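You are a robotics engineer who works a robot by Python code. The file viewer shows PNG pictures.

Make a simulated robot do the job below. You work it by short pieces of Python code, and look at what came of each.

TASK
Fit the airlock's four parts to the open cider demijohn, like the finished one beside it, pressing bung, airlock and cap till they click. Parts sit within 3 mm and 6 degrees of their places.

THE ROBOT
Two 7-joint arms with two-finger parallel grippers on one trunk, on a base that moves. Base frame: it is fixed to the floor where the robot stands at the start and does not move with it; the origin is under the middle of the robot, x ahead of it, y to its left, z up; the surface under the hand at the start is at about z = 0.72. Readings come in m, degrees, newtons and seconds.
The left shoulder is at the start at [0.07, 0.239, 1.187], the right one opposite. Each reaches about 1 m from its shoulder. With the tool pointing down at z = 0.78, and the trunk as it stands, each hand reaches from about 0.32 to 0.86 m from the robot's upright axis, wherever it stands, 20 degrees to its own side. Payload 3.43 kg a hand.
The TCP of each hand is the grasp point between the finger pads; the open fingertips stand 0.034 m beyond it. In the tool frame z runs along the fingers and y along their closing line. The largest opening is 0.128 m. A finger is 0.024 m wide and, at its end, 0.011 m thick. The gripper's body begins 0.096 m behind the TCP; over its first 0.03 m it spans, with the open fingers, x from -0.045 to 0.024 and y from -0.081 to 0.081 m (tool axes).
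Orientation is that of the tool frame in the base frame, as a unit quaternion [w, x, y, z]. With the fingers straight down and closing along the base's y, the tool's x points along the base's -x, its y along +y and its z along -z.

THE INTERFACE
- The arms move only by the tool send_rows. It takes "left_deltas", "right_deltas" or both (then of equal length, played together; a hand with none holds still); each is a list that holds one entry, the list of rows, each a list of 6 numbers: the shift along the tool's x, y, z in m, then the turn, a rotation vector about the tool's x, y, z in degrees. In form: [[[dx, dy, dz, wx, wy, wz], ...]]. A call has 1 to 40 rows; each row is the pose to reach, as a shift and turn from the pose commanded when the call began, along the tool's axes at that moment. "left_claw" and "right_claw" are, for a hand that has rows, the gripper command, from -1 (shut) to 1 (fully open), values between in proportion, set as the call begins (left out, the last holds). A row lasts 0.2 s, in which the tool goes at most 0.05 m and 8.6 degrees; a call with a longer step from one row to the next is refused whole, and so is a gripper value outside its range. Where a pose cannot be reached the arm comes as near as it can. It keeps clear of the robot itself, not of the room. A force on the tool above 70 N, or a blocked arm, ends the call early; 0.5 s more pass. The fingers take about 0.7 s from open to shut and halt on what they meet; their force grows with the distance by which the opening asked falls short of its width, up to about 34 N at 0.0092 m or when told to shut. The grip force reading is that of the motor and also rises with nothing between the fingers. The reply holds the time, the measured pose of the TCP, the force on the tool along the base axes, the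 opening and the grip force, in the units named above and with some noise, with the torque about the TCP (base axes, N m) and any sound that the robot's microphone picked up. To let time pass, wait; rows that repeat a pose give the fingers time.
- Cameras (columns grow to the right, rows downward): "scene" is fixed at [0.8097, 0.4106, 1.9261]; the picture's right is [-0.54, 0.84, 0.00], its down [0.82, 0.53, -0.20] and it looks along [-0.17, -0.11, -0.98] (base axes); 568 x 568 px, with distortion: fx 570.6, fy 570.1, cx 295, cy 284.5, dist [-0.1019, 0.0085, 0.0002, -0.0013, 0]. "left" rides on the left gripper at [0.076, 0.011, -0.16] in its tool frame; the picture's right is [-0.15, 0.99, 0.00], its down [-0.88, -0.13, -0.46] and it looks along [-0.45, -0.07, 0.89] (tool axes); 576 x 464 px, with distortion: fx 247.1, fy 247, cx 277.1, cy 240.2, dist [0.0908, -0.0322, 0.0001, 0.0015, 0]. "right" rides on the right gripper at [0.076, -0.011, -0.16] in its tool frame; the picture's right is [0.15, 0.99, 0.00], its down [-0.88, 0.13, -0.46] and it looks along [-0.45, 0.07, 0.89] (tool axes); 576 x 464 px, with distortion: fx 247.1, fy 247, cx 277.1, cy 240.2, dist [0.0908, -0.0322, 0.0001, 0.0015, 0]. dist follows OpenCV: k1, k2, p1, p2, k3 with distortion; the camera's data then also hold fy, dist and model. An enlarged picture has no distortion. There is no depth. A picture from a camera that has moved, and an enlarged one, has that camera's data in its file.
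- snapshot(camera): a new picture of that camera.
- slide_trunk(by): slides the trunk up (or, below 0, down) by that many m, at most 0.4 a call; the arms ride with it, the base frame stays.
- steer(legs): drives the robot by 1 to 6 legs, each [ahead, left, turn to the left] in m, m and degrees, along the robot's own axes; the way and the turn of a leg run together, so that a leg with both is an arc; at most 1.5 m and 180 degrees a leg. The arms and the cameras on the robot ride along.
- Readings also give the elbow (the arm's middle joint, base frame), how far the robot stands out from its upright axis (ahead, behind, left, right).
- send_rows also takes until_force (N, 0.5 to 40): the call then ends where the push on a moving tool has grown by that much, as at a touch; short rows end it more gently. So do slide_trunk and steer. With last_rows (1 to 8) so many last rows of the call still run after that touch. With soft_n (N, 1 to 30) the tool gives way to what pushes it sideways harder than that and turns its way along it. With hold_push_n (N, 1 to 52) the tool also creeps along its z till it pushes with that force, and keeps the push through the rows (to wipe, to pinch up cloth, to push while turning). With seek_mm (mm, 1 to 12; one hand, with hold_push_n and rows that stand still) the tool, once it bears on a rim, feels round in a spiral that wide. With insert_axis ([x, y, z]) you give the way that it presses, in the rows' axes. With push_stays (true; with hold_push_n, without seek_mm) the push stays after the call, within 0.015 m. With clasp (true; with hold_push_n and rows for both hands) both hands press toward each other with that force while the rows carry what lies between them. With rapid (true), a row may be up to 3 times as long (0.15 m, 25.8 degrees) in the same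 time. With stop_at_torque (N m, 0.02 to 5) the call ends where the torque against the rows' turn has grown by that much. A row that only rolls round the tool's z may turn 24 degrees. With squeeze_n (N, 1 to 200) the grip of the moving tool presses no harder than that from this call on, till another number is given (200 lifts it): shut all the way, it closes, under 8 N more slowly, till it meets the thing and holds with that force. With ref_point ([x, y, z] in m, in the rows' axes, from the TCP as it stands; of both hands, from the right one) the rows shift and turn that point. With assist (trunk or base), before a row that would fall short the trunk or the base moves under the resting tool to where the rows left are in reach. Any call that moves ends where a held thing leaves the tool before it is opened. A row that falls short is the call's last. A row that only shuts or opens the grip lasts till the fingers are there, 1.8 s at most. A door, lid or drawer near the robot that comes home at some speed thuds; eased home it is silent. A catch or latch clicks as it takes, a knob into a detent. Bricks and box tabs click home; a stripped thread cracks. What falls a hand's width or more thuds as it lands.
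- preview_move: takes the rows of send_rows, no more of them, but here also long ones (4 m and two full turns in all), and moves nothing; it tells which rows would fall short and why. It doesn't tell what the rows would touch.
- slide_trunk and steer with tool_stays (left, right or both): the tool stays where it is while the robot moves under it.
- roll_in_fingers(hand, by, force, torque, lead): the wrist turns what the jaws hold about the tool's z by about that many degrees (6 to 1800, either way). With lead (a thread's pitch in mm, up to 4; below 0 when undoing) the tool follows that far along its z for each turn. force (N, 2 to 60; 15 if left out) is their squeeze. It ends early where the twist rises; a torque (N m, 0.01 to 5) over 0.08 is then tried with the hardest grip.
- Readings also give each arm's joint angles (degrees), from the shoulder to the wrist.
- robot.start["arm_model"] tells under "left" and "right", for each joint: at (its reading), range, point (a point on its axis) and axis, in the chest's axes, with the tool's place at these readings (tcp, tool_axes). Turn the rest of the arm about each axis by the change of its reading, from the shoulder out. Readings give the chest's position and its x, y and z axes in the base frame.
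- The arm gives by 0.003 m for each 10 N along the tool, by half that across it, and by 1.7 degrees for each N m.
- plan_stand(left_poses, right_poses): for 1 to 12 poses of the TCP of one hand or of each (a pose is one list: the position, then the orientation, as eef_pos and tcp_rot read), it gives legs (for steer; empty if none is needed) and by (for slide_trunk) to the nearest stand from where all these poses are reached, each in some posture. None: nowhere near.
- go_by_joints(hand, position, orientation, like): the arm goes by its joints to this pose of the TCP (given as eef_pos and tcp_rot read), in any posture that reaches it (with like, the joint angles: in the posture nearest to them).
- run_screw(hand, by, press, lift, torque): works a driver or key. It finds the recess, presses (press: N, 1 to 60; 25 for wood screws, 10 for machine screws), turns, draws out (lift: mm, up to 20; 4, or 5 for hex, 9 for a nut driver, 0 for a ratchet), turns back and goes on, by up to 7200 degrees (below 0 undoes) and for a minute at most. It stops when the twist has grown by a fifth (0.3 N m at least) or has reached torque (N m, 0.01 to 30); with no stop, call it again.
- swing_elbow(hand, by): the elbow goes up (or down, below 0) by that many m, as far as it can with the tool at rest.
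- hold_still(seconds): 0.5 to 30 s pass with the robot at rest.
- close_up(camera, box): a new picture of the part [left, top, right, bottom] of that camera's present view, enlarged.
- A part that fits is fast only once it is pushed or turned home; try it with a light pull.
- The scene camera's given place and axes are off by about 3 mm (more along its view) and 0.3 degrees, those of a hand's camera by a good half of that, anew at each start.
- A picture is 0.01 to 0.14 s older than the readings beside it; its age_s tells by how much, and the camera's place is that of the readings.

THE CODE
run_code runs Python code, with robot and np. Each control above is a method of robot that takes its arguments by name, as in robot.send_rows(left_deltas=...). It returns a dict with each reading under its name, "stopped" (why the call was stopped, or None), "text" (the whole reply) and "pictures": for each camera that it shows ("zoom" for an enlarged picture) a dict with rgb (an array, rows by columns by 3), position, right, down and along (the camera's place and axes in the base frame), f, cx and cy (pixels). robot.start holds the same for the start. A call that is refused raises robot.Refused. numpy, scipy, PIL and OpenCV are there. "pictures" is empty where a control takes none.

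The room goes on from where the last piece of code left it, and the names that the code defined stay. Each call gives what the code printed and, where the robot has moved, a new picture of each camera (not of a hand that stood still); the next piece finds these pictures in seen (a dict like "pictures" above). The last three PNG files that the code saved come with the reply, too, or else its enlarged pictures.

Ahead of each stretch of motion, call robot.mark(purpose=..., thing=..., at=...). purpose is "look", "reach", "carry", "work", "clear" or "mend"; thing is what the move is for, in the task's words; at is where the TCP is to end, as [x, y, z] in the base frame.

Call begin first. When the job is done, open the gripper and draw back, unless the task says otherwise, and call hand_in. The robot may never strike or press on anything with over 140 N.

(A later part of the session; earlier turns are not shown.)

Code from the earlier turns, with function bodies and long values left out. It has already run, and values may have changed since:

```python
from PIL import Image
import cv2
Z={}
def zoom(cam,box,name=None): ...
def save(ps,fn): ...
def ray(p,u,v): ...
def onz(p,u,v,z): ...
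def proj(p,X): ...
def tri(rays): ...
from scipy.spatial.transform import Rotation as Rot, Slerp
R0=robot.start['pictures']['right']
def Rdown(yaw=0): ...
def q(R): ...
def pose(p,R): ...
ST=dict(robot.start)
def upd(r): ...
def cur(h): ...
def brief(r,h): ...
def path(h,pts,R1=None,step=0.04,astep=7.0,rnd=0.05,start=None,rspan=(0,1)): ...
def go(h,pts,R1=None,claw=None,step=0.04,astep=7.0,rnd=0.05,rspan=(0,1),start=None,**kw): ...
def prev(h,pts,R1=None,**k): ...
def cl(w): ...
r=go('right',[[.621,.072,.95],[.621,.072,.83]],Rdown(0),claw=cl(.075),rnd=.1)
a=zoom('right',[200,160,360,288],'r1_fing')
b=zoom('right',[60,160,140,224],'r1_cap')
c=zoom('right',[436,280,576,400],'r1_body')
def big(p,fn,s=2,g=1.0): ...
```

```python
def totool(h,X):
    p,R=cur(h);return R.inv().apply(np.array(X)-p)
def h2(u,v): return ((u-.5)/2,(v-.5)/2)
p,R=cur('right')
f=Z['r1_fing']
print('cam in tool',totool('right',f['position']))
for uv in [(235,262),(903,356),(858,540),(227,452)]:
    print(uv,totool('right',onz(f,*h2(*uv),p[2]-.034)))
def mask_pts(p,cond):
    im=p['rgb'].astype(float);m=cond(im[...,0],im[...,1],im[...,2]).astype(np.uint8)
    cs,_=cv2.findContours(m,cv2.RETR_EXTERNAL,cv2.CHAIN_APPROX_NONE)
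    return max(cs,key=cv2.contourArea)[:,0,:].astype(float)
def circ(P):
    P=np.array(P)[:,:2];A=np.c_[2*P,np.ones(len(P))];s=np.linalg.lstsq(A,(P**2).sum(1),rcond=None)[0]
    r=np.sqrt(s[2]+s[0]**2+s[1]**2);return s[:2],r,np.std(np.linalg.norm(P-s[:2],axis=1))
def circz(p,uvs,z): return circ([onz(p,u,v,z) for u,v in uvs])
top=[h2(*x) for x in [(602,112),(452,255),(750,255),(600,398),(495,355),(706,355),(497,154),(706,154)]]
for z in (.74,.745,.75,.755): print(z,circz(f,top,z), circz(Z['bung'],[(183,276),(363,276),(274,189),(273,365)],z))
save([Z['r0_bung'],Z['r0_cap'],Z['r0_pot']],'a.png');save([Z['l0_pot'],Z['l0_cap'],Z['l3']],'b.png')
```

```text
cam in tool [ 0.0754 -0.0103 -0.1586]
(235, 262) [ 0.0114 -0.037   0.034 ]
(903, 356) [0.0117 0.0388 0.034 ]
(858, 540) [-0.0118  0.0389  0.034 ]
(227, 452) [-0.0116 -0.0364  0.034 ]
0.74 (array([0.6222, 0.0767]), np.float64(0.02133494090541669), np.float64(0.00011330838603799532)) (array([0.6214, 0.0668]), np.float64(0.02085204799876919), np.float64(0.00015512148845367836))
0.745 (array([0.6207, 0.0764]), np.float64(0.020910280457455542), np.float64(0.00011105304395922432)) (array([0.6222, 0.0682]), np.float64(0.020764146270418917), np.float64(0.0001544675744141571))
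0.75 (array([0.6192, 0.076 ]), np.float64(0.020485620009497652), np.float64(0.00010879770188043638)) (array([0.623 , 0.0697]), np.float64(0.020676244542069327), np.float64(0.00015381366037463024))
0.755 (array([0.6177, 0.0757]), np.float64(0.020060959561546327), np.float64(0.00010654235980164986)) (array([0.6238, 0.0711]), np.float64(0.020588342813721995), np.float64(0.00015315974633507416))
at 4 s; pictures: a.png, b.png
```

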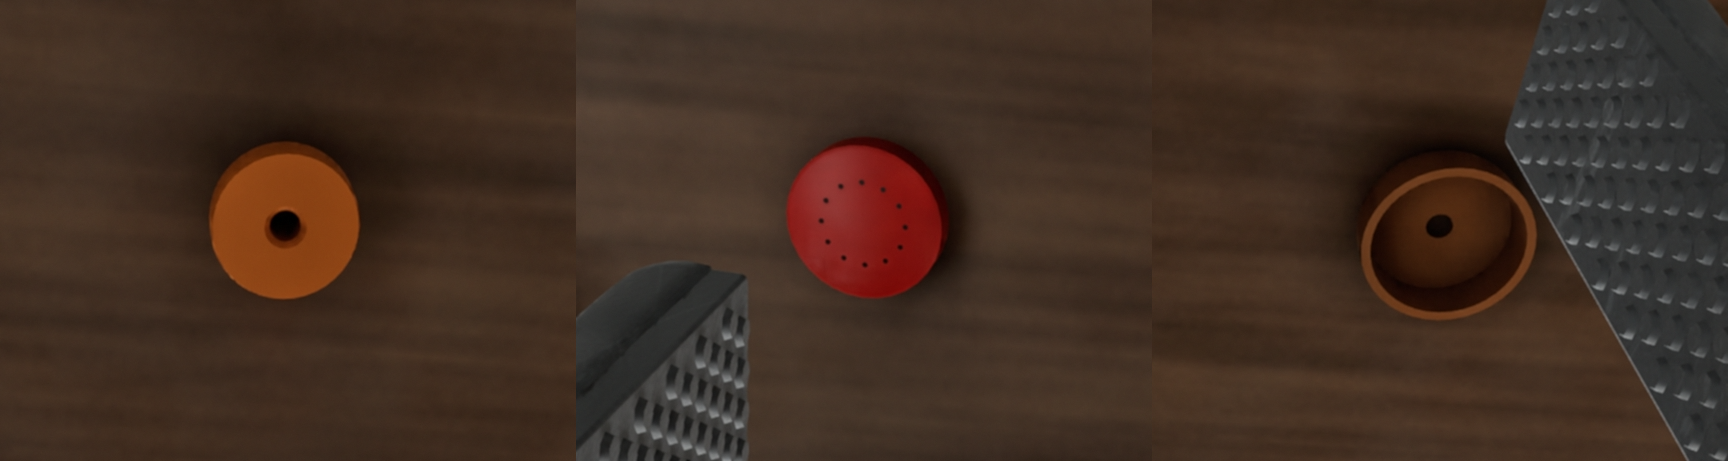

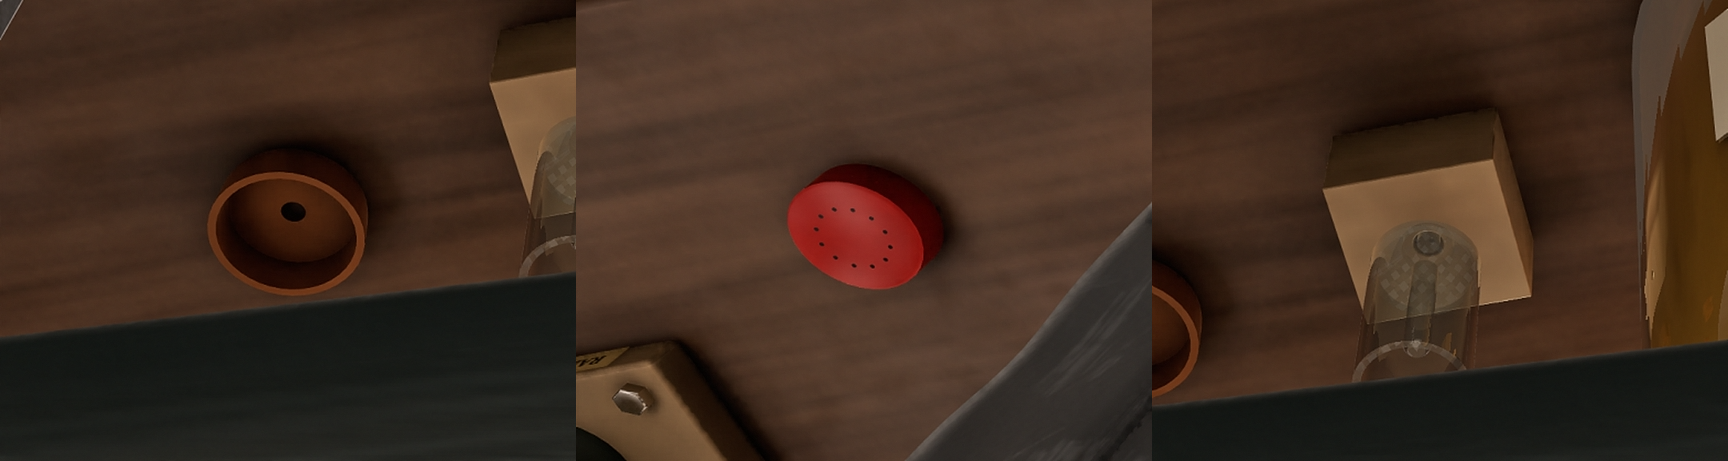

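```python
from scipy.optimize import least_squares
for k in ['r1','r2','r0_bung','r0_cap','r1_bung','r1_fing','r1_cap','r1_body']: print(k,Z[k]['position'],Z[k]['along'],Z[k]['right'])
print(R0['position'],r['pictures']['right']['position'])
def dots(p,n=12):
    im=p['rgb'].astype(float)
    red=((im[...,0]>1.6*im[...,1])&(im[...,0]>90)).astype(np.uint8)
    cs,_=cv2.findContours(red,cv2.RETR_EXTERNAL,cv2.CHAIN_APPROX_NONE)
    m=np.zeros_like(red);cv2.drawContours(m,[cv2.convexHull(max(cs,key=cv2.contourArea))],-1,1,-1)
    m=cv2.erode(m,np.ones((21,21),np.uint8))
    R_=cv2.GaussianBlur(im[...,0],(0,0),.7);bg=cv2.medianBlur(im[...,0].astype(np.uint8),25).astype(float)
    d=(bg-R_)*m
    k,lab,st,ce=cv2.connectedComponentsWithStats((d>0.45*d.max()).astype(np.uint8))
    return ce[1:]
def capc(p,z=.735):
    d=dots(p);c,rr,sd=circz(p,d,z);print(len(d),c,rr,sd)
    return tuple(proj(p,[c[0],c[1],z])[0])
def cc(p,uvs,z):
    c,rr,sd=circz(p,uvs,z);print(c,rr,sd);return tuple(proj(p,[c[0],c[1],z])[0])
OBS=[]
def ob(name,cam,key,uv,sig=.15): OBS.append((name,cam,Z[key],uv,sig))
ob('cap','scene','cap',capc(Z['cap']));ob('cap','right','r0_cap',capc(Z['r0_cap']));ob('cap','right','r1_cap',capc(Z['r1_cap']))
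ob('cap','left','l0_cap',cc(Z['l0_cap'],[(u-576,v) for u,v in [(834,209),(853,210),(871,218),(885,232),(890,247),(885,260),(872,266),(854,265),(835,257),(822,244),(816,229),(821,216)]],.735))
ob('bung','scene','bung',(273,276.5));ob('bung','right','r0_bung',(285,226.5));ob('bung','right','r1_fing',cc(f,top,.748))
ob('pot','scene','mid',(126,210));ob('pot','right','r0_pot',(1439-1152,225.5));ob('pot','left','l0_pot',(293,211.5))
ob('b1','scene','body',(226,83),.3);ob('b1','left','l3',(1323-1152,188),.3);ob('b1','right','r1_body',h2(377,173),.4)
ob('b2','scene','body',(465,215),.3);ob('b2','left','l3',(1492-1152,161),.3);ob('b2','right','r1_body',h2(748,198),.4)
ob('b3','scene','body',(332,457),.3);ob('b3','left','l3',(1530-1152,297),.3)
ob('b1low','left','l3',(1334-1152,134),.6);ob('b1low','right','r1_body',h2(254,51),.6)
ob('hole','left','l3',(1428-1152,242),.3);ob('hole','right','r1_body',h2(478,327),.3)
ob('rim','scene','body',(276,242),.2)
ob('rim','right','r1_body',cc(Z['r1_body'],[h2(*x) for x in [(1064,708),(975,651),(895,663),(845,844),(790,832),(1000,790),(1040,668),(930,827)]],.82),.4)
TOOLOBS=[]
def camR(p): return np.array([p['right'],p['down'],p['along']]).T
CAMT={}
for h in('left','right'):
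    s=1 if h=='left' else -1
    w,x,y,z=robot.start[h+'_tcp_rot'];Rt=Rot.from_quat([x,y,z,w]);pp=robot.start['pictures'][h]
    print(h,Rt.inv().apply(pp['position']-np.array(robot.start[h+'_eef_pos'])),'\n',Rt.inv().as_matrix()@camR(pp))
```

```text
r1 [0.4784 0.0141 1.3165] [ 0.4496  0.0645 -0.891 ] [-0.145   0.9894 -0.0015]
r2 [0.4784 0.0141 1.3165] [ 0.4496  0.0645 -0.891 ] [-0.145   0.9894 -0.0015]
r0_bung [0.4784 0.0141 1.3165] [ 0.4496  0.0645 -0.891 ] [-0.145   0.9894 -0.0015]
r0_cap [0.4784 0.0141 1.3165] [ 0.4496  0.0645 -0.891 ] [-0.145   0.9894 -0.0015]
r1_bung [0.5468 0.0593 0.9912] [ 0.4502  0.0664 -0.8904] [-0.1492  0.9889 -0.0017]
r1_fing [0.5468 0.0593 0.9912] [ 0.4502  0.0664 -0.8904] [-0.1492  0.9889 -0.0017]
r1_cap [0.5468 0.0593 0.9912] [ 0.4502  0.0664 -0.8904] [-0.1492  0.9889 -0.0017]
r1_body [0.5468 0.0593 0.9912] [ 0.4502  0.0664 -0.8904] [-0.1492  0.9889 -0.0017]
Traceback (most recent call last):
  File "code10", line 4, in <module>
    print(R0['position'],r['pictures']['right']['position'])
                         ~~~~~~~~~~~~~^^^^^^^^^
KeyError: 'right'
at 4 s; pictures: none, as the robot has not moved
```

```python
print(r['pictures'].keys(), seen.keys() if seen else None)
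def dots(p,n=12):
    im=p['rgb'].astype(float)
    red=((im[...,0]>1.6*im[...,1])&(im[...,0]>90)).astype(np.uint8)
    cs,_=cv2.findContours(red,cv2.RETR_EXTERNAL,cv2.CHAIN_APPROX_NONE)
    m=np.zeros_like(red);cv2.drawContours(m,[cv2.convexHull(max(cs,key=cv2.contourArea))],-1,1,-1)
    m=cv2.erode(m,np.ones((21,21),np.uint8))
    R_=cv2.GaussianBlur(im[...,0],(0,0),.7);bg=cv2.medianBlur(im[...,0].astype(np.uint8),25).astype(float)
    d=(bg-R_)*m
    k,lab,st,ce=cv2.connectedComponentsWithStats((d>0.45*d.max()).astype(np.uint8))
    return ce[1:]
def capc(p,z=.735):
    d=dots(p);c,rr,sd=circz(p,d,z);print(len(d),c,rr,sd)
    return tuple(proj(p,[c[0],c[1],z])[0])
def cc(p,uvs,z):
    c,rr,sd=circz(p,uvs,z);print(c,rr,sd);return tuple(proj(p,[c[0],c[1],z])[0])
OBS=[]
def ob(name,cam,key,uv,sig=.15): OBS.append((name,cam,Z[key],uv,sig))
ob('cap','scene','cap',capc(Z['cap']));ob('cap','right','r0_cap',capc(Z['r0_cap']));ob('cap','right','r1_cap',capc(Z['r1_cap']))
ob('cap','left','l0_cap',cc(Z['l0_cap'],[(u-576,v) for u,v in [(834,209),(853,210),(871,218),(885,232),(890,247),(885,260),(872,266),(854,265),(835,257),(822,244),(816,229),(821,216)]],.735))
ob('bung','scene','bung',(273,276.5));ob('bung','right','r0_bung',(285,226.5));ob('bung','right','r1_fing',cc(f,top,.748))
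ob('pot','scene','mid',(126,210));ob('pot','right','r0_pot',(1439-1152,225.5));ob('pot','left','l0_pot',(293,211.5))
ob('b1','scene','body',(226,83),.3);ob('b1','left','l3',(1323-1152,188),.3);ob('b1','right','r1_body',h2(377,173),.4)
ob('b2','scene','body',(465,215),.3);ob('b2','left','l3',(1492-1152,161),.3);ob('b2','right','r1_body',h2(748,198),.4)
ob('b3','scene','body',(332,457),.3);ob('b3','left','l3',(1530-1152,297),.3)
ob('b1low','left','l3',(1334-1152,134),.6);ob('b1low','right','r1_body',h2(254,51),.6)
ob('hole','left','l3',(1428-1152,242),.3);ob('hole','right','r1_body',h2(478,327),.3)
ob('rim','scene','body',(276,242),.2)
ob('rim','right','r1_body',cc(Z['r1_body'],[h2(*x) for x in [(1064,708),(975,651),(895,663),(845,844),(790,832),(1000,790),(1040,668),(930,827)]],.82),.4)
def camR(p): return np.array([p['right'],p['down'],p['along']]).T
CAL={c:np.zeros(6) for c in('scene','left','right')}
def corr(p,e):
    C=camR(p);C2=C@Rot.from_rotvec(e[3:]).as_matrix()
    d=dict(p);d['position']=np.array(p['position'])+C@e[:3];d['right'],d['down'],d['along']=C2.T;return d
def BA(verbose=True):
    names=sorted({o[0] for o in OBS})
    X0={n:tri([ray(o[2],*o[3]) for o in OBS if o[0]==n])[0] for n in names}
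    views=sorted({(o[1],tuple(o[2]['position'])) for o in OBS if o[1]!='scene'})
    cams=['scene','left','right']
    def un(x):
        return {c:x[6*i:6*i+6] for i,c in enumerate(cams)},{n:x[18+3*i:21+3*i] for i,n in enumerate(names)},{v:x[18+3*len(names)+6*i:24+3*len(names)+6*i] for i,v in enumerate(views)}
    def res(x):
        E,X,V=un(x);out=[]
        for n,c,p,uv,s in OBS:
            e=E[c]+V.get((c,tuple(p['position'])),0)
            f0=570 if c=='scene' else 247
            out+=list((proj(corr(p,e),X[n])[0]-uv)*f0/p['f']/s)
        for c in cams:
            k=1 if c=='scene' else .55
            out+=list(E[c]/(k*np.array([.0025,.0025,.004,.004,.004,.004])))
        for v in views: out+=list(V[v]/np.array([.0004]*3+[.001]*3))
        return np.array(out)
    x0=np.r_[np.zeros(18),np.concatenate([X0[n] for n in names]),np.zeros(6*len(views))]
    s=least_squares(res,x0,x_scale=.001);E,X,V=un(s.x);sd=un(np.sqrt(np.diag(np.linalg.inv(s.jac.T@s.jac))))
    CAL.update(E)
    if verbose:
        print('chi2',2*s.cost,'n',len(s.fun)-len(x0))
        for c in cams:print(c,E[c][:3]*1000,np.degrees(E[c][3:]))
        for v in views:print(v[0],np.array(v[1]),V[v][:3]*1000,np.degrees(V[v][3:]))
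        for n in names:print(n,X[n],sd[1][n]*1000)
        print([(o[0],o[1],np.round(s.fun[2*i:2*i+2],1).tolist()) for i,o in enumerate(OBS) if np.abs(s.fun[2*i:2*i+2]).max()>1.5])
    return X
PT=BA()
fc=corr(f,CAL['right'])
for uv in [(235,262),(903,356),(858,540),(227,452)]:
    print(uv,onz(fc,*h2(*uv),.8326-.034),onz(fc,*h2(*uv),.8326-.032))
```

```text
dict_keys([]) dict_keys(['scene', 'right', 'left'])
12 [ 0.655  -0.1195] 0.01197818951938271 2.485588753873621e-05
12 [ 0.6502 -0.1141] 0.011939824778397988 2.056961916293727e-05
12 [ 0.6505 -0.1106] 0.011843781201921734 1.010307600372299e-05
[ 0.6483 -0.109 ] 0.011883412043917246 6.778758103186966e-05
[0.6198 0.0762] 0.020655484188680667 0.00010969983871195799
[0.7467 0.3643] 0.019269346247513475 0.00038371945571155554
chi2 9.159037855841289 n 21
scene [1.6574 0.3129 0.6144] [-0.1016  0.2122  0.0879]
left [ 0.3727 -0.0562 -0.641 ] [-0.0193  0.0164 -0.0625]
right [-0.889   0.1078  0.4504] [-0.0219  0.0805  0.0798]
left [0.3205 0.4722 1.3225] [ 0.0315 -0.0048 -0.0212] [-0.004   0.0034 -0.0129]
right [0.4784 0.0141 1.3165] [0.1392 0.0748 0.0768] [-0.0127  0.0394 -0.0281]
right [0.5468 0.0593 0.9912] [-0.2145 -0.0657 -0.0619] [ 0.0082 -0.0228  0.0446]
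b1 [0.7159 0.3246 0.7491] [1.6423 1.3415 2.2698]
b1low [0.7157 0.3251 0.718 ] [2.014  1.9334 2.8114]
b2 [0.7119 0.3841 0.7496] [1.6634 1.3925 2.3067]
b3 [0.7714 0.388  0.7505] [1.8489 1.4299 2.8362]
bung [0.6206 0.0755 0.7461] [1.4597 1.3007 2.2525]
cap [ 0.6524 -0.1143  0.7299] [1.5247 1.5645 2.1626]
hole [0.7432 0.3562 0.7496] [1.7695 1.4956 2.3399]
pot [0.7814 0.2335 0.7221] [1.7313 1.3226 2.5081]
rim [0.7433 0.3566 0.824 ] [1.6286 1.3175 2.099 ]
[]
(235, 262) [0.6111 0.0321 0.7986] [0.6105 0.0324 0.8006]
(903, 356) [0.6109 0.1078 0.7986] [0.6102 0.1073 0.8006]
(858, 540) [0.6343 0.108  0.7986] [0.6334 0.1074 0.8006]
(227, 452) [0.6341 0.0327 0.7986] [0.6332 0.033  0.8006]
at 4 s; pictures: none, as the robot has not moved
```

```python
def cylz(p,u,v,c,rad):
    o,d=ray(p,u,v);oc=o[:2]-np.array(c[:2]);a=d[:2]@d[:2];b=2*oc@d[:2];k=oc@oc-rad*rad
    D=b*b-4*a*k
    if D<0:return None
    return [round(float(o[2]+d[2]*t),4) for t in((-b-np.sqrt(D))/2/a,(-b+np.sqrt(D))/2/a)]
def C(key,cam): return corr(Z[key],CAL[cam])
c,rr,_=circz(fc,top,.747);print(c,rr,cylz(fc,*h2(602,88),c,rr),cylz(fc,*h2(602,112),c,rr))
sb=C('bung','scene');c,rr,_=circz(sb,[(183,276),(363,276),(274,189),(273,365)],.747);print(c,rr,cylz(sb,280,379,c,rr),cylz(sb,340,355,c,rr))
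rc=C('r1_cap','right');c,rr,sd=circz(rc,[h2(*x) for x in [(253,380),(475,178),(700,250),(885,550),(660,766),(345,607),(810,355),(830,706)]],.731);print('cap',c,rr,sd,[cylz(rc,*h2(*x),c,rr) for x in[(850,272),(750,200),(940,400)]])
# finished one
ff=C('fin4','scene');f2=C('fin2','scene')
dd=[(602-568,161),(633-568,153),(663-568,160),(684-568,181),(689-568,211),(679-568,240),(654-568,262),(623-568,270),(593-568,263)]
for z in(1.06,1.07,1.08,1.09):print(z,circz(f2,dd,z))
for z in(.98,.99,1.0,1.01):print(z,circz(ff,[(435,275),(410,190),(395,365),(270,434),(340,412),(370,160),(200,416)],z),circz(ff,[(479,295),(455,220),(440,390),(310,458),(380,440)],z-.012))
```

```text
[0.6204 0.0758] 0.02071576640072743 [0.7321, 0.5376] [0.7473, 0.5636]
[0.6209 0.0757] 0.020685004863929223 [0.7342, 0.6162] [0.7349, 0.6051]
cap [ 0.6518 -0.1123] 0.02209218991832767 6.714440584528291e-05 [[0.7203, 0.6555], [0.7209, 0.6682], [0.72, 0.656]]
1.06 (array([ 0.8579, -0.1028]), np.float64(0.01256990307817496), np.float64(5.375516198510503e-05))
1.07 (array([ 0.8574, -0.0968]), np.float64(0.012424659438671715), np.float64(5.313402789066765e-05))
1.08 (array([ 0.8568, -0.0909]), np.float64(0.012279415799171396), np.float64(5.251289379617958e-05))
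1.09 (array([ 0.8562, -0.0849]), np.float64(0.012134172159747445), np.float64(5.189175970161675e-05))
0.98 (array([ 0.8578, -0.102 ]), np.float64(0.021562404619854595), np.float64(0.0003430694760538881)) (array([ 0.8579, -0.1015]), np.float64(0.02229262567861691), np.float64(0.0002013639610175398))
0.99 (array([ 0.8573, -0.0965]), np.float64(0.02133433617882422), np.float64(0.0003394407842659333)) (array([ 0.8574, -0.0961]), np.float64(0.02205978888677887), np.float64(0.00019926080191223376))
1.0 (array([ 0.8568, -0.0911]), np.float64(0.021106267737786583), np.float64(0.0003358120924779238)) (array([ 0.8569, -0.0908]), np.float64(0.021826952094928236), np.float64(0.00019715764280686137))
1.01 (array([ 0.8563, -0.0856]), np.float64(0.020878199296739796), np.float64(0.00033218340069007335)) (array([ 0.8564, -0.0854]), np.float64(0.021594115303077283), np.float64(0.0001950544837016211))
at 4 s; pictures: none, as the robot has not moved
```

```python
robot.mark(purpose='reach',thing='bung',at=[.6203,.0753,.770])
r=go('right',[[.6203,.0753,.80],[.6203,.0753,.770]],Rdown(0),step=.025)
def grip(h,claw,n=1,**k):
    r=upd(robot.send_rows(**{h+'_deltas':[[[0]*6]*n],h+'_claw':claw},**k));brief(r,h);return r
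a=zoom('right',[200,160,360,288],'r2_pre')
big(a,'a.png',g=.7);print(a['position'])
```

```text
t 5.1 stopped None
right [0.6191 0.0778 0.7694] rot err [0.0001 0.1146 0.1146] F [-0.3, 0.2, -0.3] T [0.01, 0.0, 0.03] w 0.0747 gf 0.1 J [77.7, 2.6, -99.6, 73.3, -99.2, 76.8, -107.3]
[0.5431 0.0675 0.9295]
at 5 s; pictures: scene, right, a.png
```

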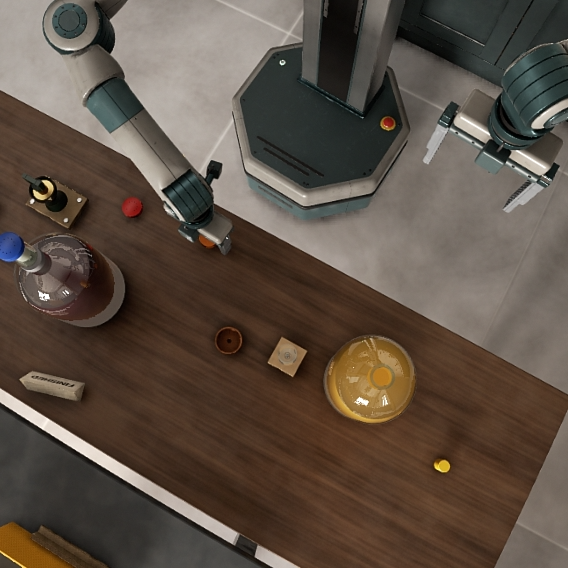

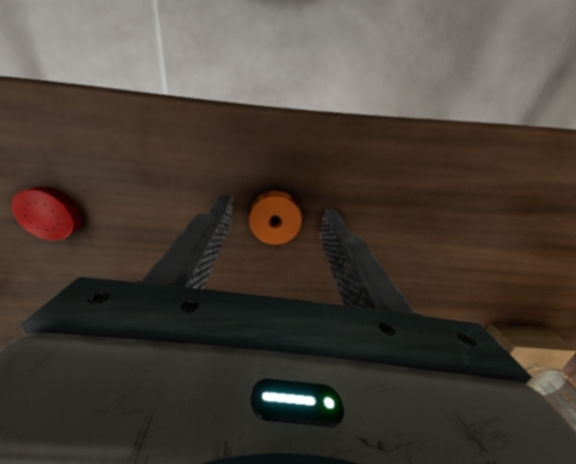

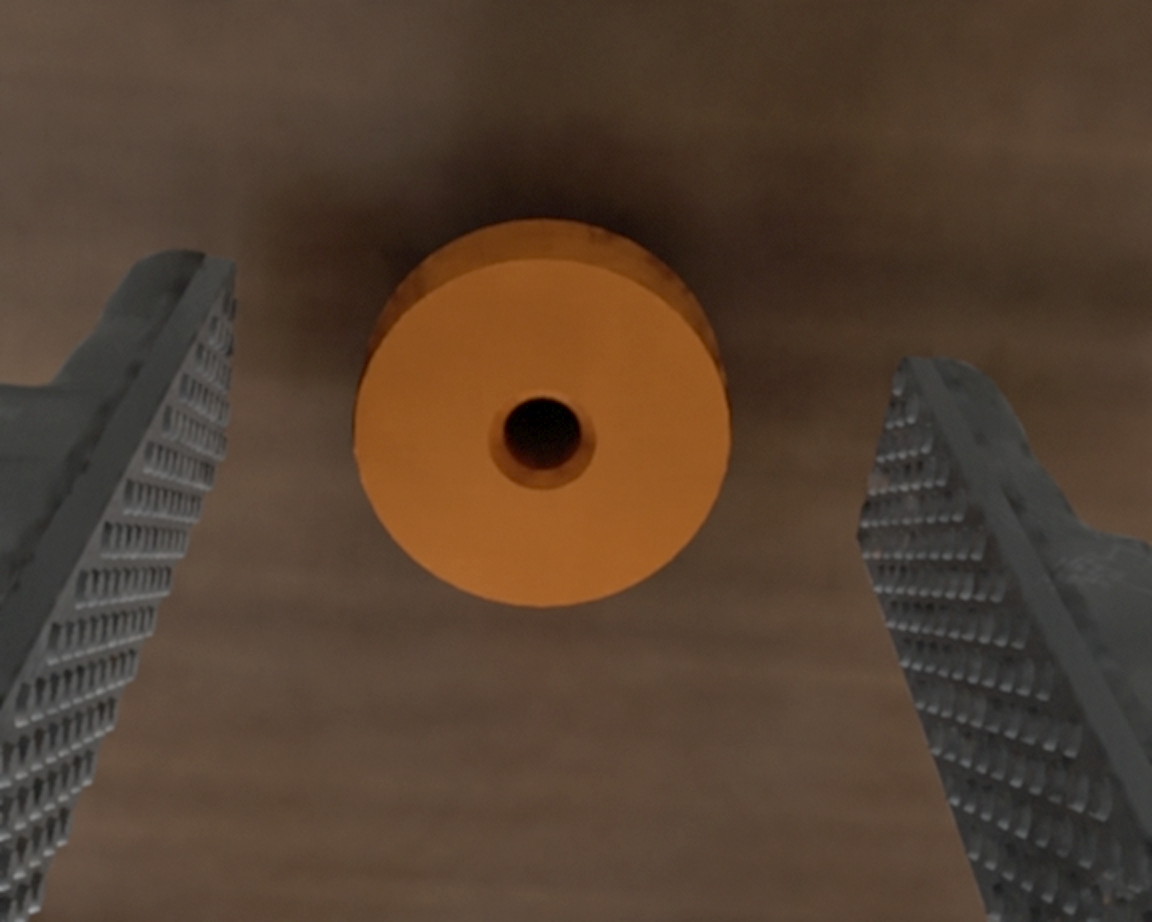

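```python
p2=C('r2_pre','right')
top2=[h2(*x) for x in [(541,259),(355,440),(731,435),(542,606),(410,555),(675,555),(410,309),(675,310)]]
for z in(.745,.747,.749):print(z,circz(p2,top2,z))
tips=np.array([onz(p2,*h2(*uv),.7694-.034) for uv in [(235,262),(903,356),(858,540),(227,452)]]);print(tips.mean(0))
```

```text
0.745 (array([0.62  , 0.0768]), np.float64(0.02082638207505988), np.float64(4.445041630388318e-05))
0.747 (array([0.6192, 0.0767]), np.float64(0.020600189925407828), np.float64(4.396764713248684e-05))
0.749 (array([0.6184, 0.0766]), np.float64(0.0203739977757383), np.float64(4.348487796110125e-05))
[0.6194 0.0786 0.7354]
at 5 s; pictures: none, as the robot has not moved
```

```python
r=upd(robot.send_rows(right_deltas=[[[0,-.0015,0,0,0,0]]*4],right_claw=-1));brief(r,'right')
a=zoom('right',[200,160,360,288],'r2_held')
big(a,'a.png',g=.7);print(a['position'])
```

```text
t 6.4 stopped None
right [0.6189 0.0751 0.7694] rot err [ 0.     -0.1146  0.    ] F [0.6, 0.1, 1.1] T [-0.05, 0.05, 0.04] w 0.0402 gf 34.2 J [77.7, 2.9, -99.7, 73.8, -99.4, 76.6, -107.0]
[0.5428 0.0638 0.9278]
at 6 s; pictures: scene, right, a.png
```

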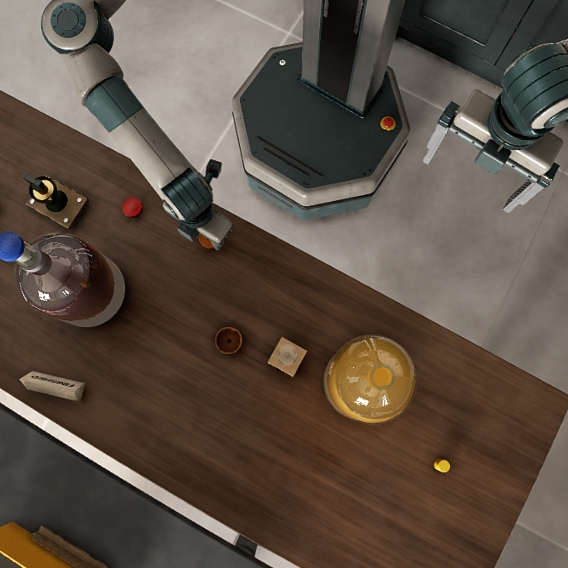

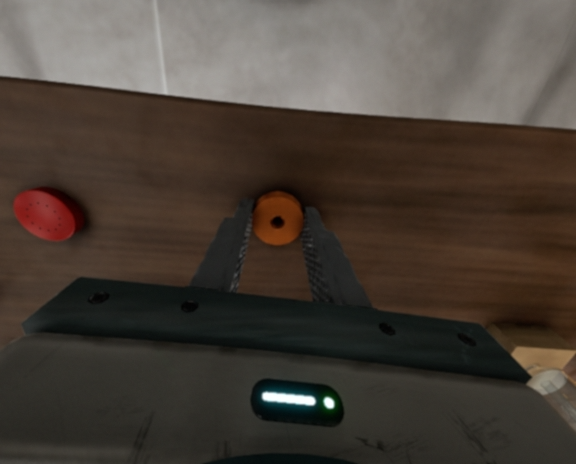

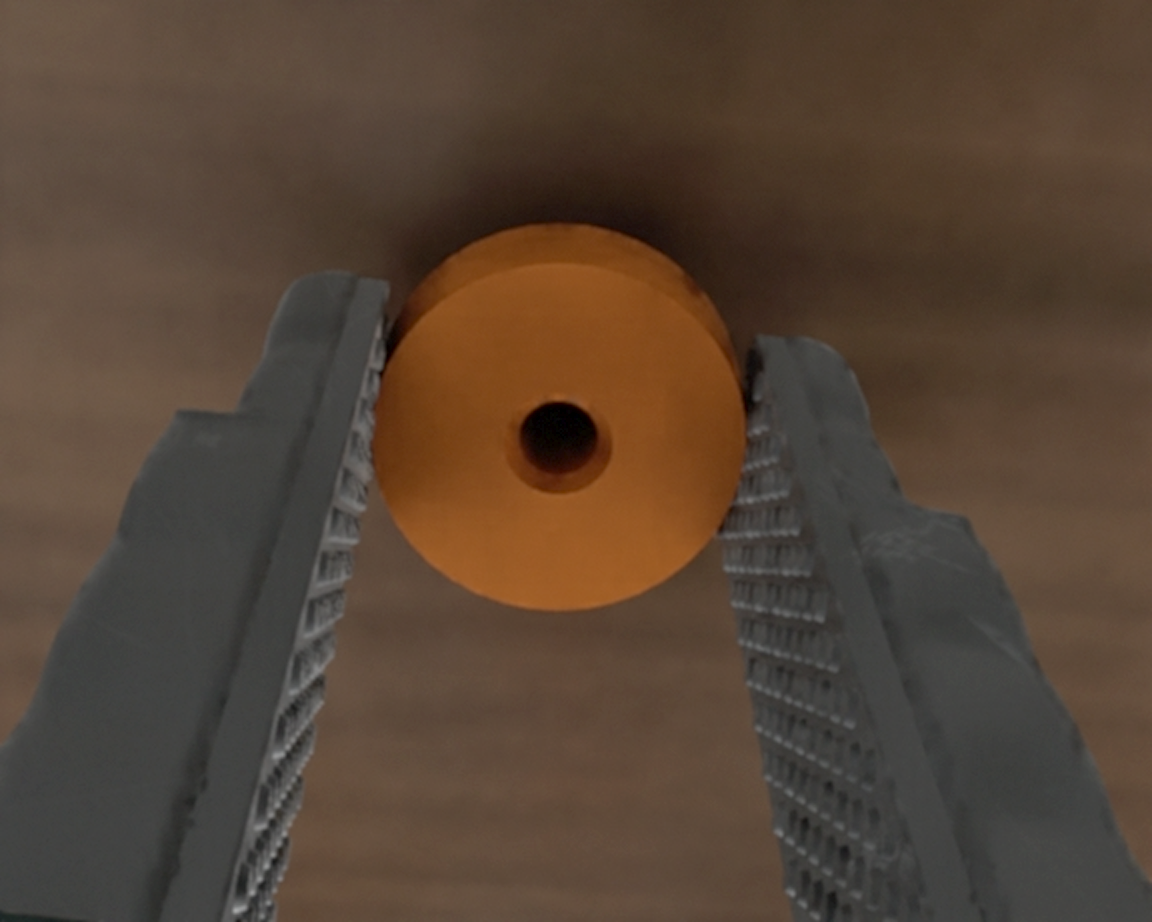

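```python
B=np.array([.17,.35,0])
N=np.array([.70,.518,0])
prev('right',[[.619,.075,.9],N-B+[0,0,1.17],N-B+[0,0,1.0]],Rdown(0))
prev('right',[[.619,.075,.9],np.array([.652,-.113,.9])-B,np.array([.652,-.113,.755])-B],Rdown(0))
prev('left',[np.array([.743,.357,1.1])-B,np.array([.743,.357,.82])-B],Rdown(-45))
prev('left',[np.array([.76,.742,1.1])-B,np.array([.76,.742,.76])-B],Rdown(0))
prev('left',[N-B+[0,0,1.17],N-B+[0,0,1.05]],Rdown(-45))
zoom('scene',[350,345,414,409],'neck');big(Z['neck'],'a.png',g=.8)
big(Z['yellow'],'b.png',g=.8)
```

```text
every row is in reach
every row is in reach
left hand would fall short: row 11, 12, 13, 14, 15, 16, 17, 18, 19, 20, 21 (row 11: joint 1, 2 at its end (1 is at the shoulder); short by 0.038 m and 2.0 degrees; the last pose is in reach with the trunk moved by 0.25 m; with assist the robot looks for a place from which the rows are in reach)
left hand would fall short: row 15, 16 (row 15: joint 1, 2 at its end (1 is at the shoulder); short by 0.012 m and 0.0 degrees; another posture of the arm reaches the last pose; with assist the robot looks for a place from which the rows are in reach)
every row is in reach
at 6 s; pictures: scene, a.png, b.png
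```

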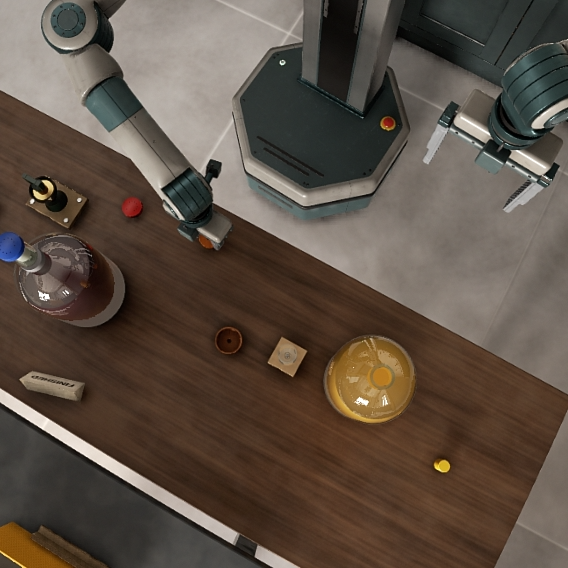

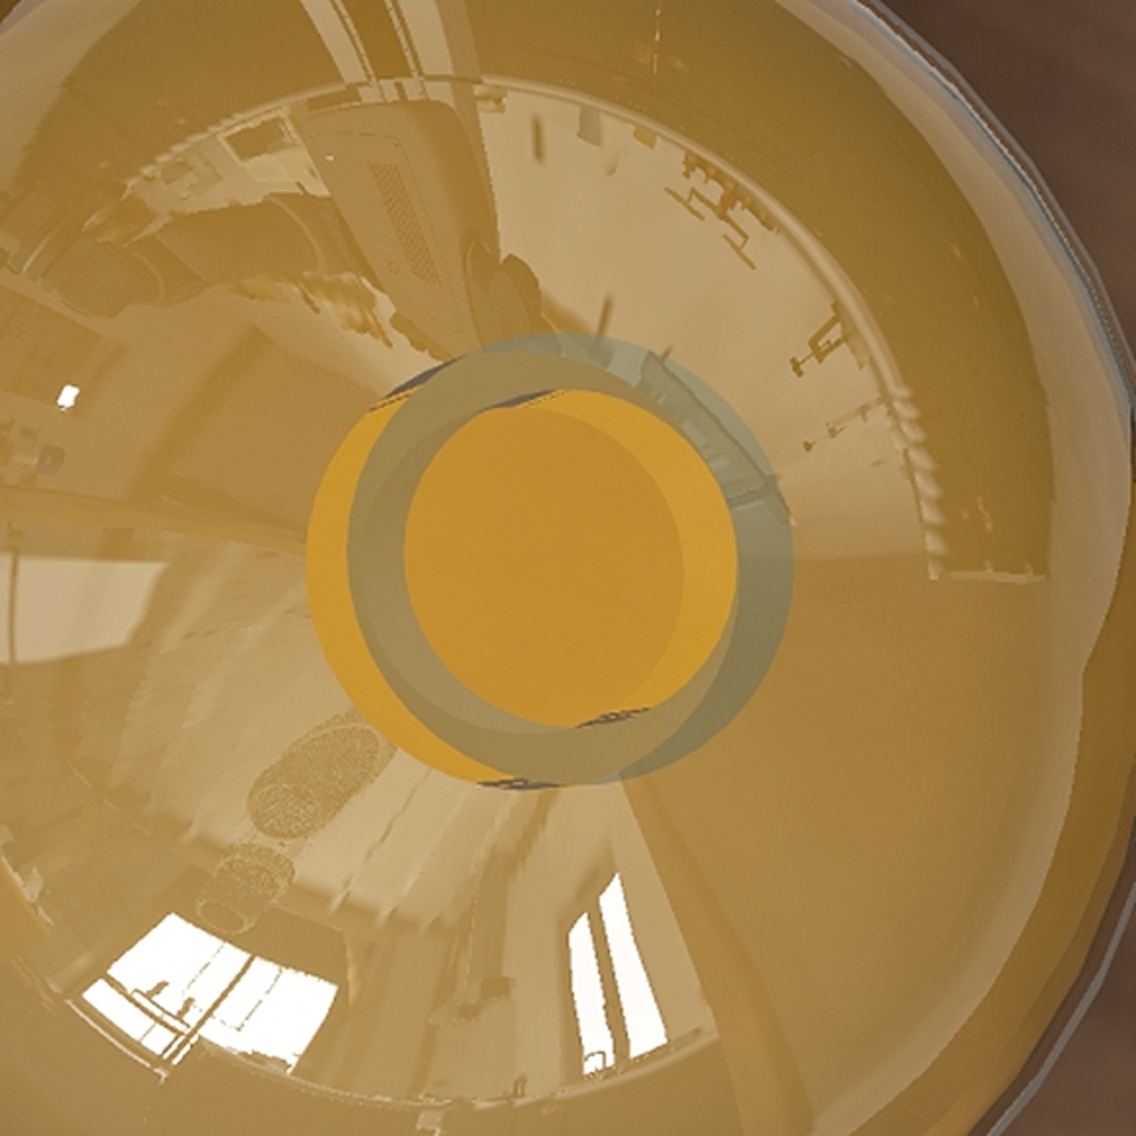

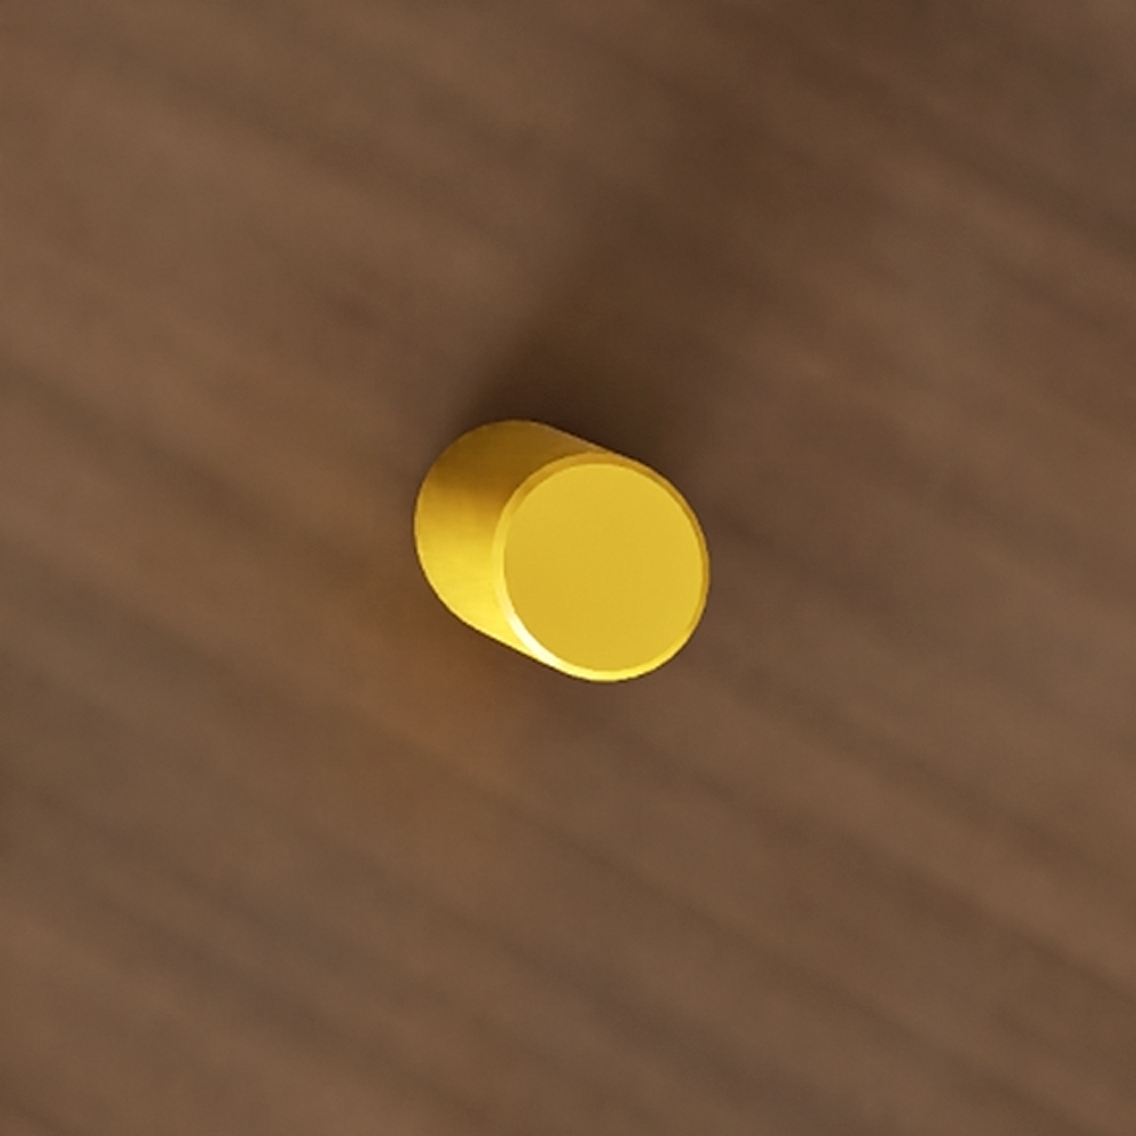

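```python
sn=C('neck','scene')
n_out=[h2(*x) for x in [(347,556),(794,556),(570,332),(570,785),(728,398),(729,718),(412,717)]]
n_in=[h2(*x) for x in [(404,556),(737,556),(570,390),(570,727),(688,440),(452,677),(452,440)]]
for z in(.965,.975,.985):print(z,circz(sn,n_out,z),circz(sn,n_in,z))
robot.mark(purpose='carry',thing='bung',at=[.696,.52,1.04])
r=go('right',[[.619,.076,.85],[.526,.12,1.075]],Rdown(0),rnd=.06)
r=upd(robot.steer(legs=[[.17,.35,0]]));print(r['text'])
```

```text
0.965 (array([0.6982, 0.5183]), np.float64(0.021386355917890554), np.float64(0.00017532089557519869)) (array([0.6984, 0.5186]), np.float64(0.015927166515161913), np.float64(0.00012891538838364123))
0.975 (array([0.6994, 0.5172]), np.float64(0.021163682438332547), np.float64(0.0001734954647256987)) (array([0.6995, 0.5175]), np.float64(0.015761333794509436), np.float64(0.00012757312894460092))
0.985 (array([0.7005, 0.5161]), np.float64(0.020941008958837742), np.float64(0.00017167003387606668)) (array([0.7007, 0.5163]), np.float64(0.01559550107383067), np.float64(0.0001262308695056498))
t 9.3 stopped None
right [0.5273 0.1205 1.0734] rot err [-0.1147 -0.1145  0.1147] F [-0.1, 0.7, -0.1] T [-0.01, 0.0, -0.01] w 0.0402 gf 33.0 J [100.8, 1.3, -83.9, 90.2, -79.5, 96.1, -90.0]
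t: 12.6
left_eef_pos: [0.5666, 0.8118, 1.1635]
left_tcp_rot: [0.0, 0.0, 1.0, -0.001]
left_wrist_force: [0.2, -0.4, 0.0]
left_torque: [0.01, 0.04, 0.01]
left_grip_width: 0.1281
left_grip_force: 0.0
left_joint angles: [1.8, 116.4, 14.6, 120.2, 120.9, -89.9, 33.2]
left_elbow: [0.267, 0.9689, 1.384]
right_eef_pos: [0.698, 0.4698, 1.0747]
right_tcp_rot: [0.001, 0.001, 1.0, 0.0]
right_wrist_force: [1.0, 0.2, 0.0]
right_torque: [-0.01, -0.01, -0.02]
right_grip_width: 0.0402
right_grip_force: 34.3
right_joint angles: [100.8, 1.3, -83.9, 90.2, -79.5, 96.1, -90.0]
right_elbow: [0.6608, 0.134, 1.2716]
trunk travel left (down, up): [-0.667, 0.273]
robot x, y, heading: [0.1669, 0.3526, -0.3]
stands out: [0.588, 0.299, 0.709, 0.301]
chest position: [0.1739, 0.3536, 1.1852]
chest axes: [[1.0, -0.0017, -0.0033], [0.0017, 1.0, -0.002], [0.0033, 0.002, 1.0]]
at 13 s; pictures: scene, right, left
```

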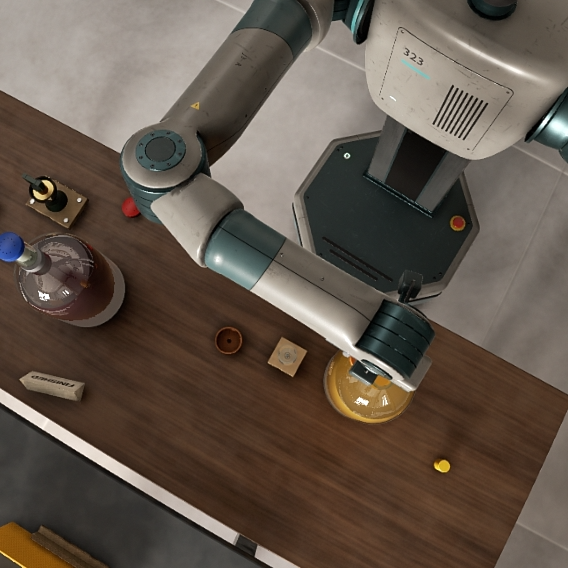

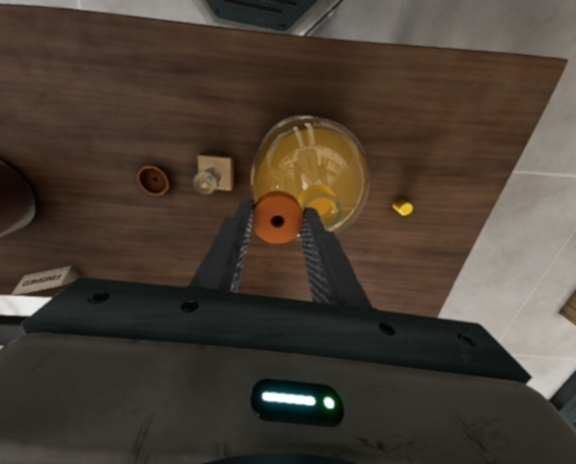

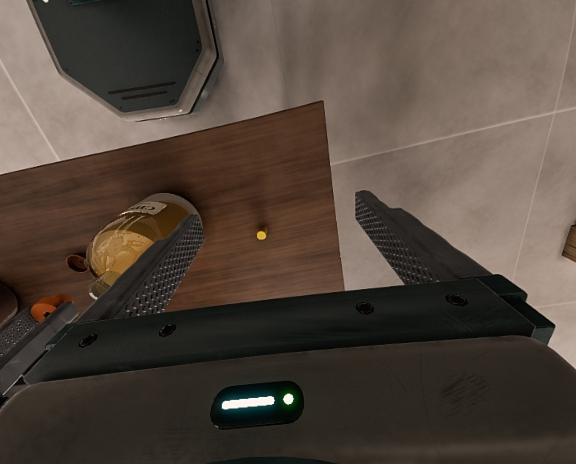

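```python
a=zoom('right',[245,165,355,253],'r3_neck')
b=zoom('left',[20,250,130,338],'l3_neck')
c=zoom('right',[180,148,250,204],'r3_body')
d=zoom('right',[368,180,438,236],'r3_float')
e=zoom('left',[228,205,298,261],'l3_float')
g=zoom('right',[118,152,188,208],'r3_pot')
big(a,'a.png',g=.8);big(b,'b.png',g=.8)
Image.fromarray(np.vstack([np.hstack([c['rgb'],d['rgb']]),np.hstack([e['rgb'],g['rgb']])]).astype(np.uint8)).save('c.png')
```

```text
at 13 s; pictures: a.png, b.png, c.png
```

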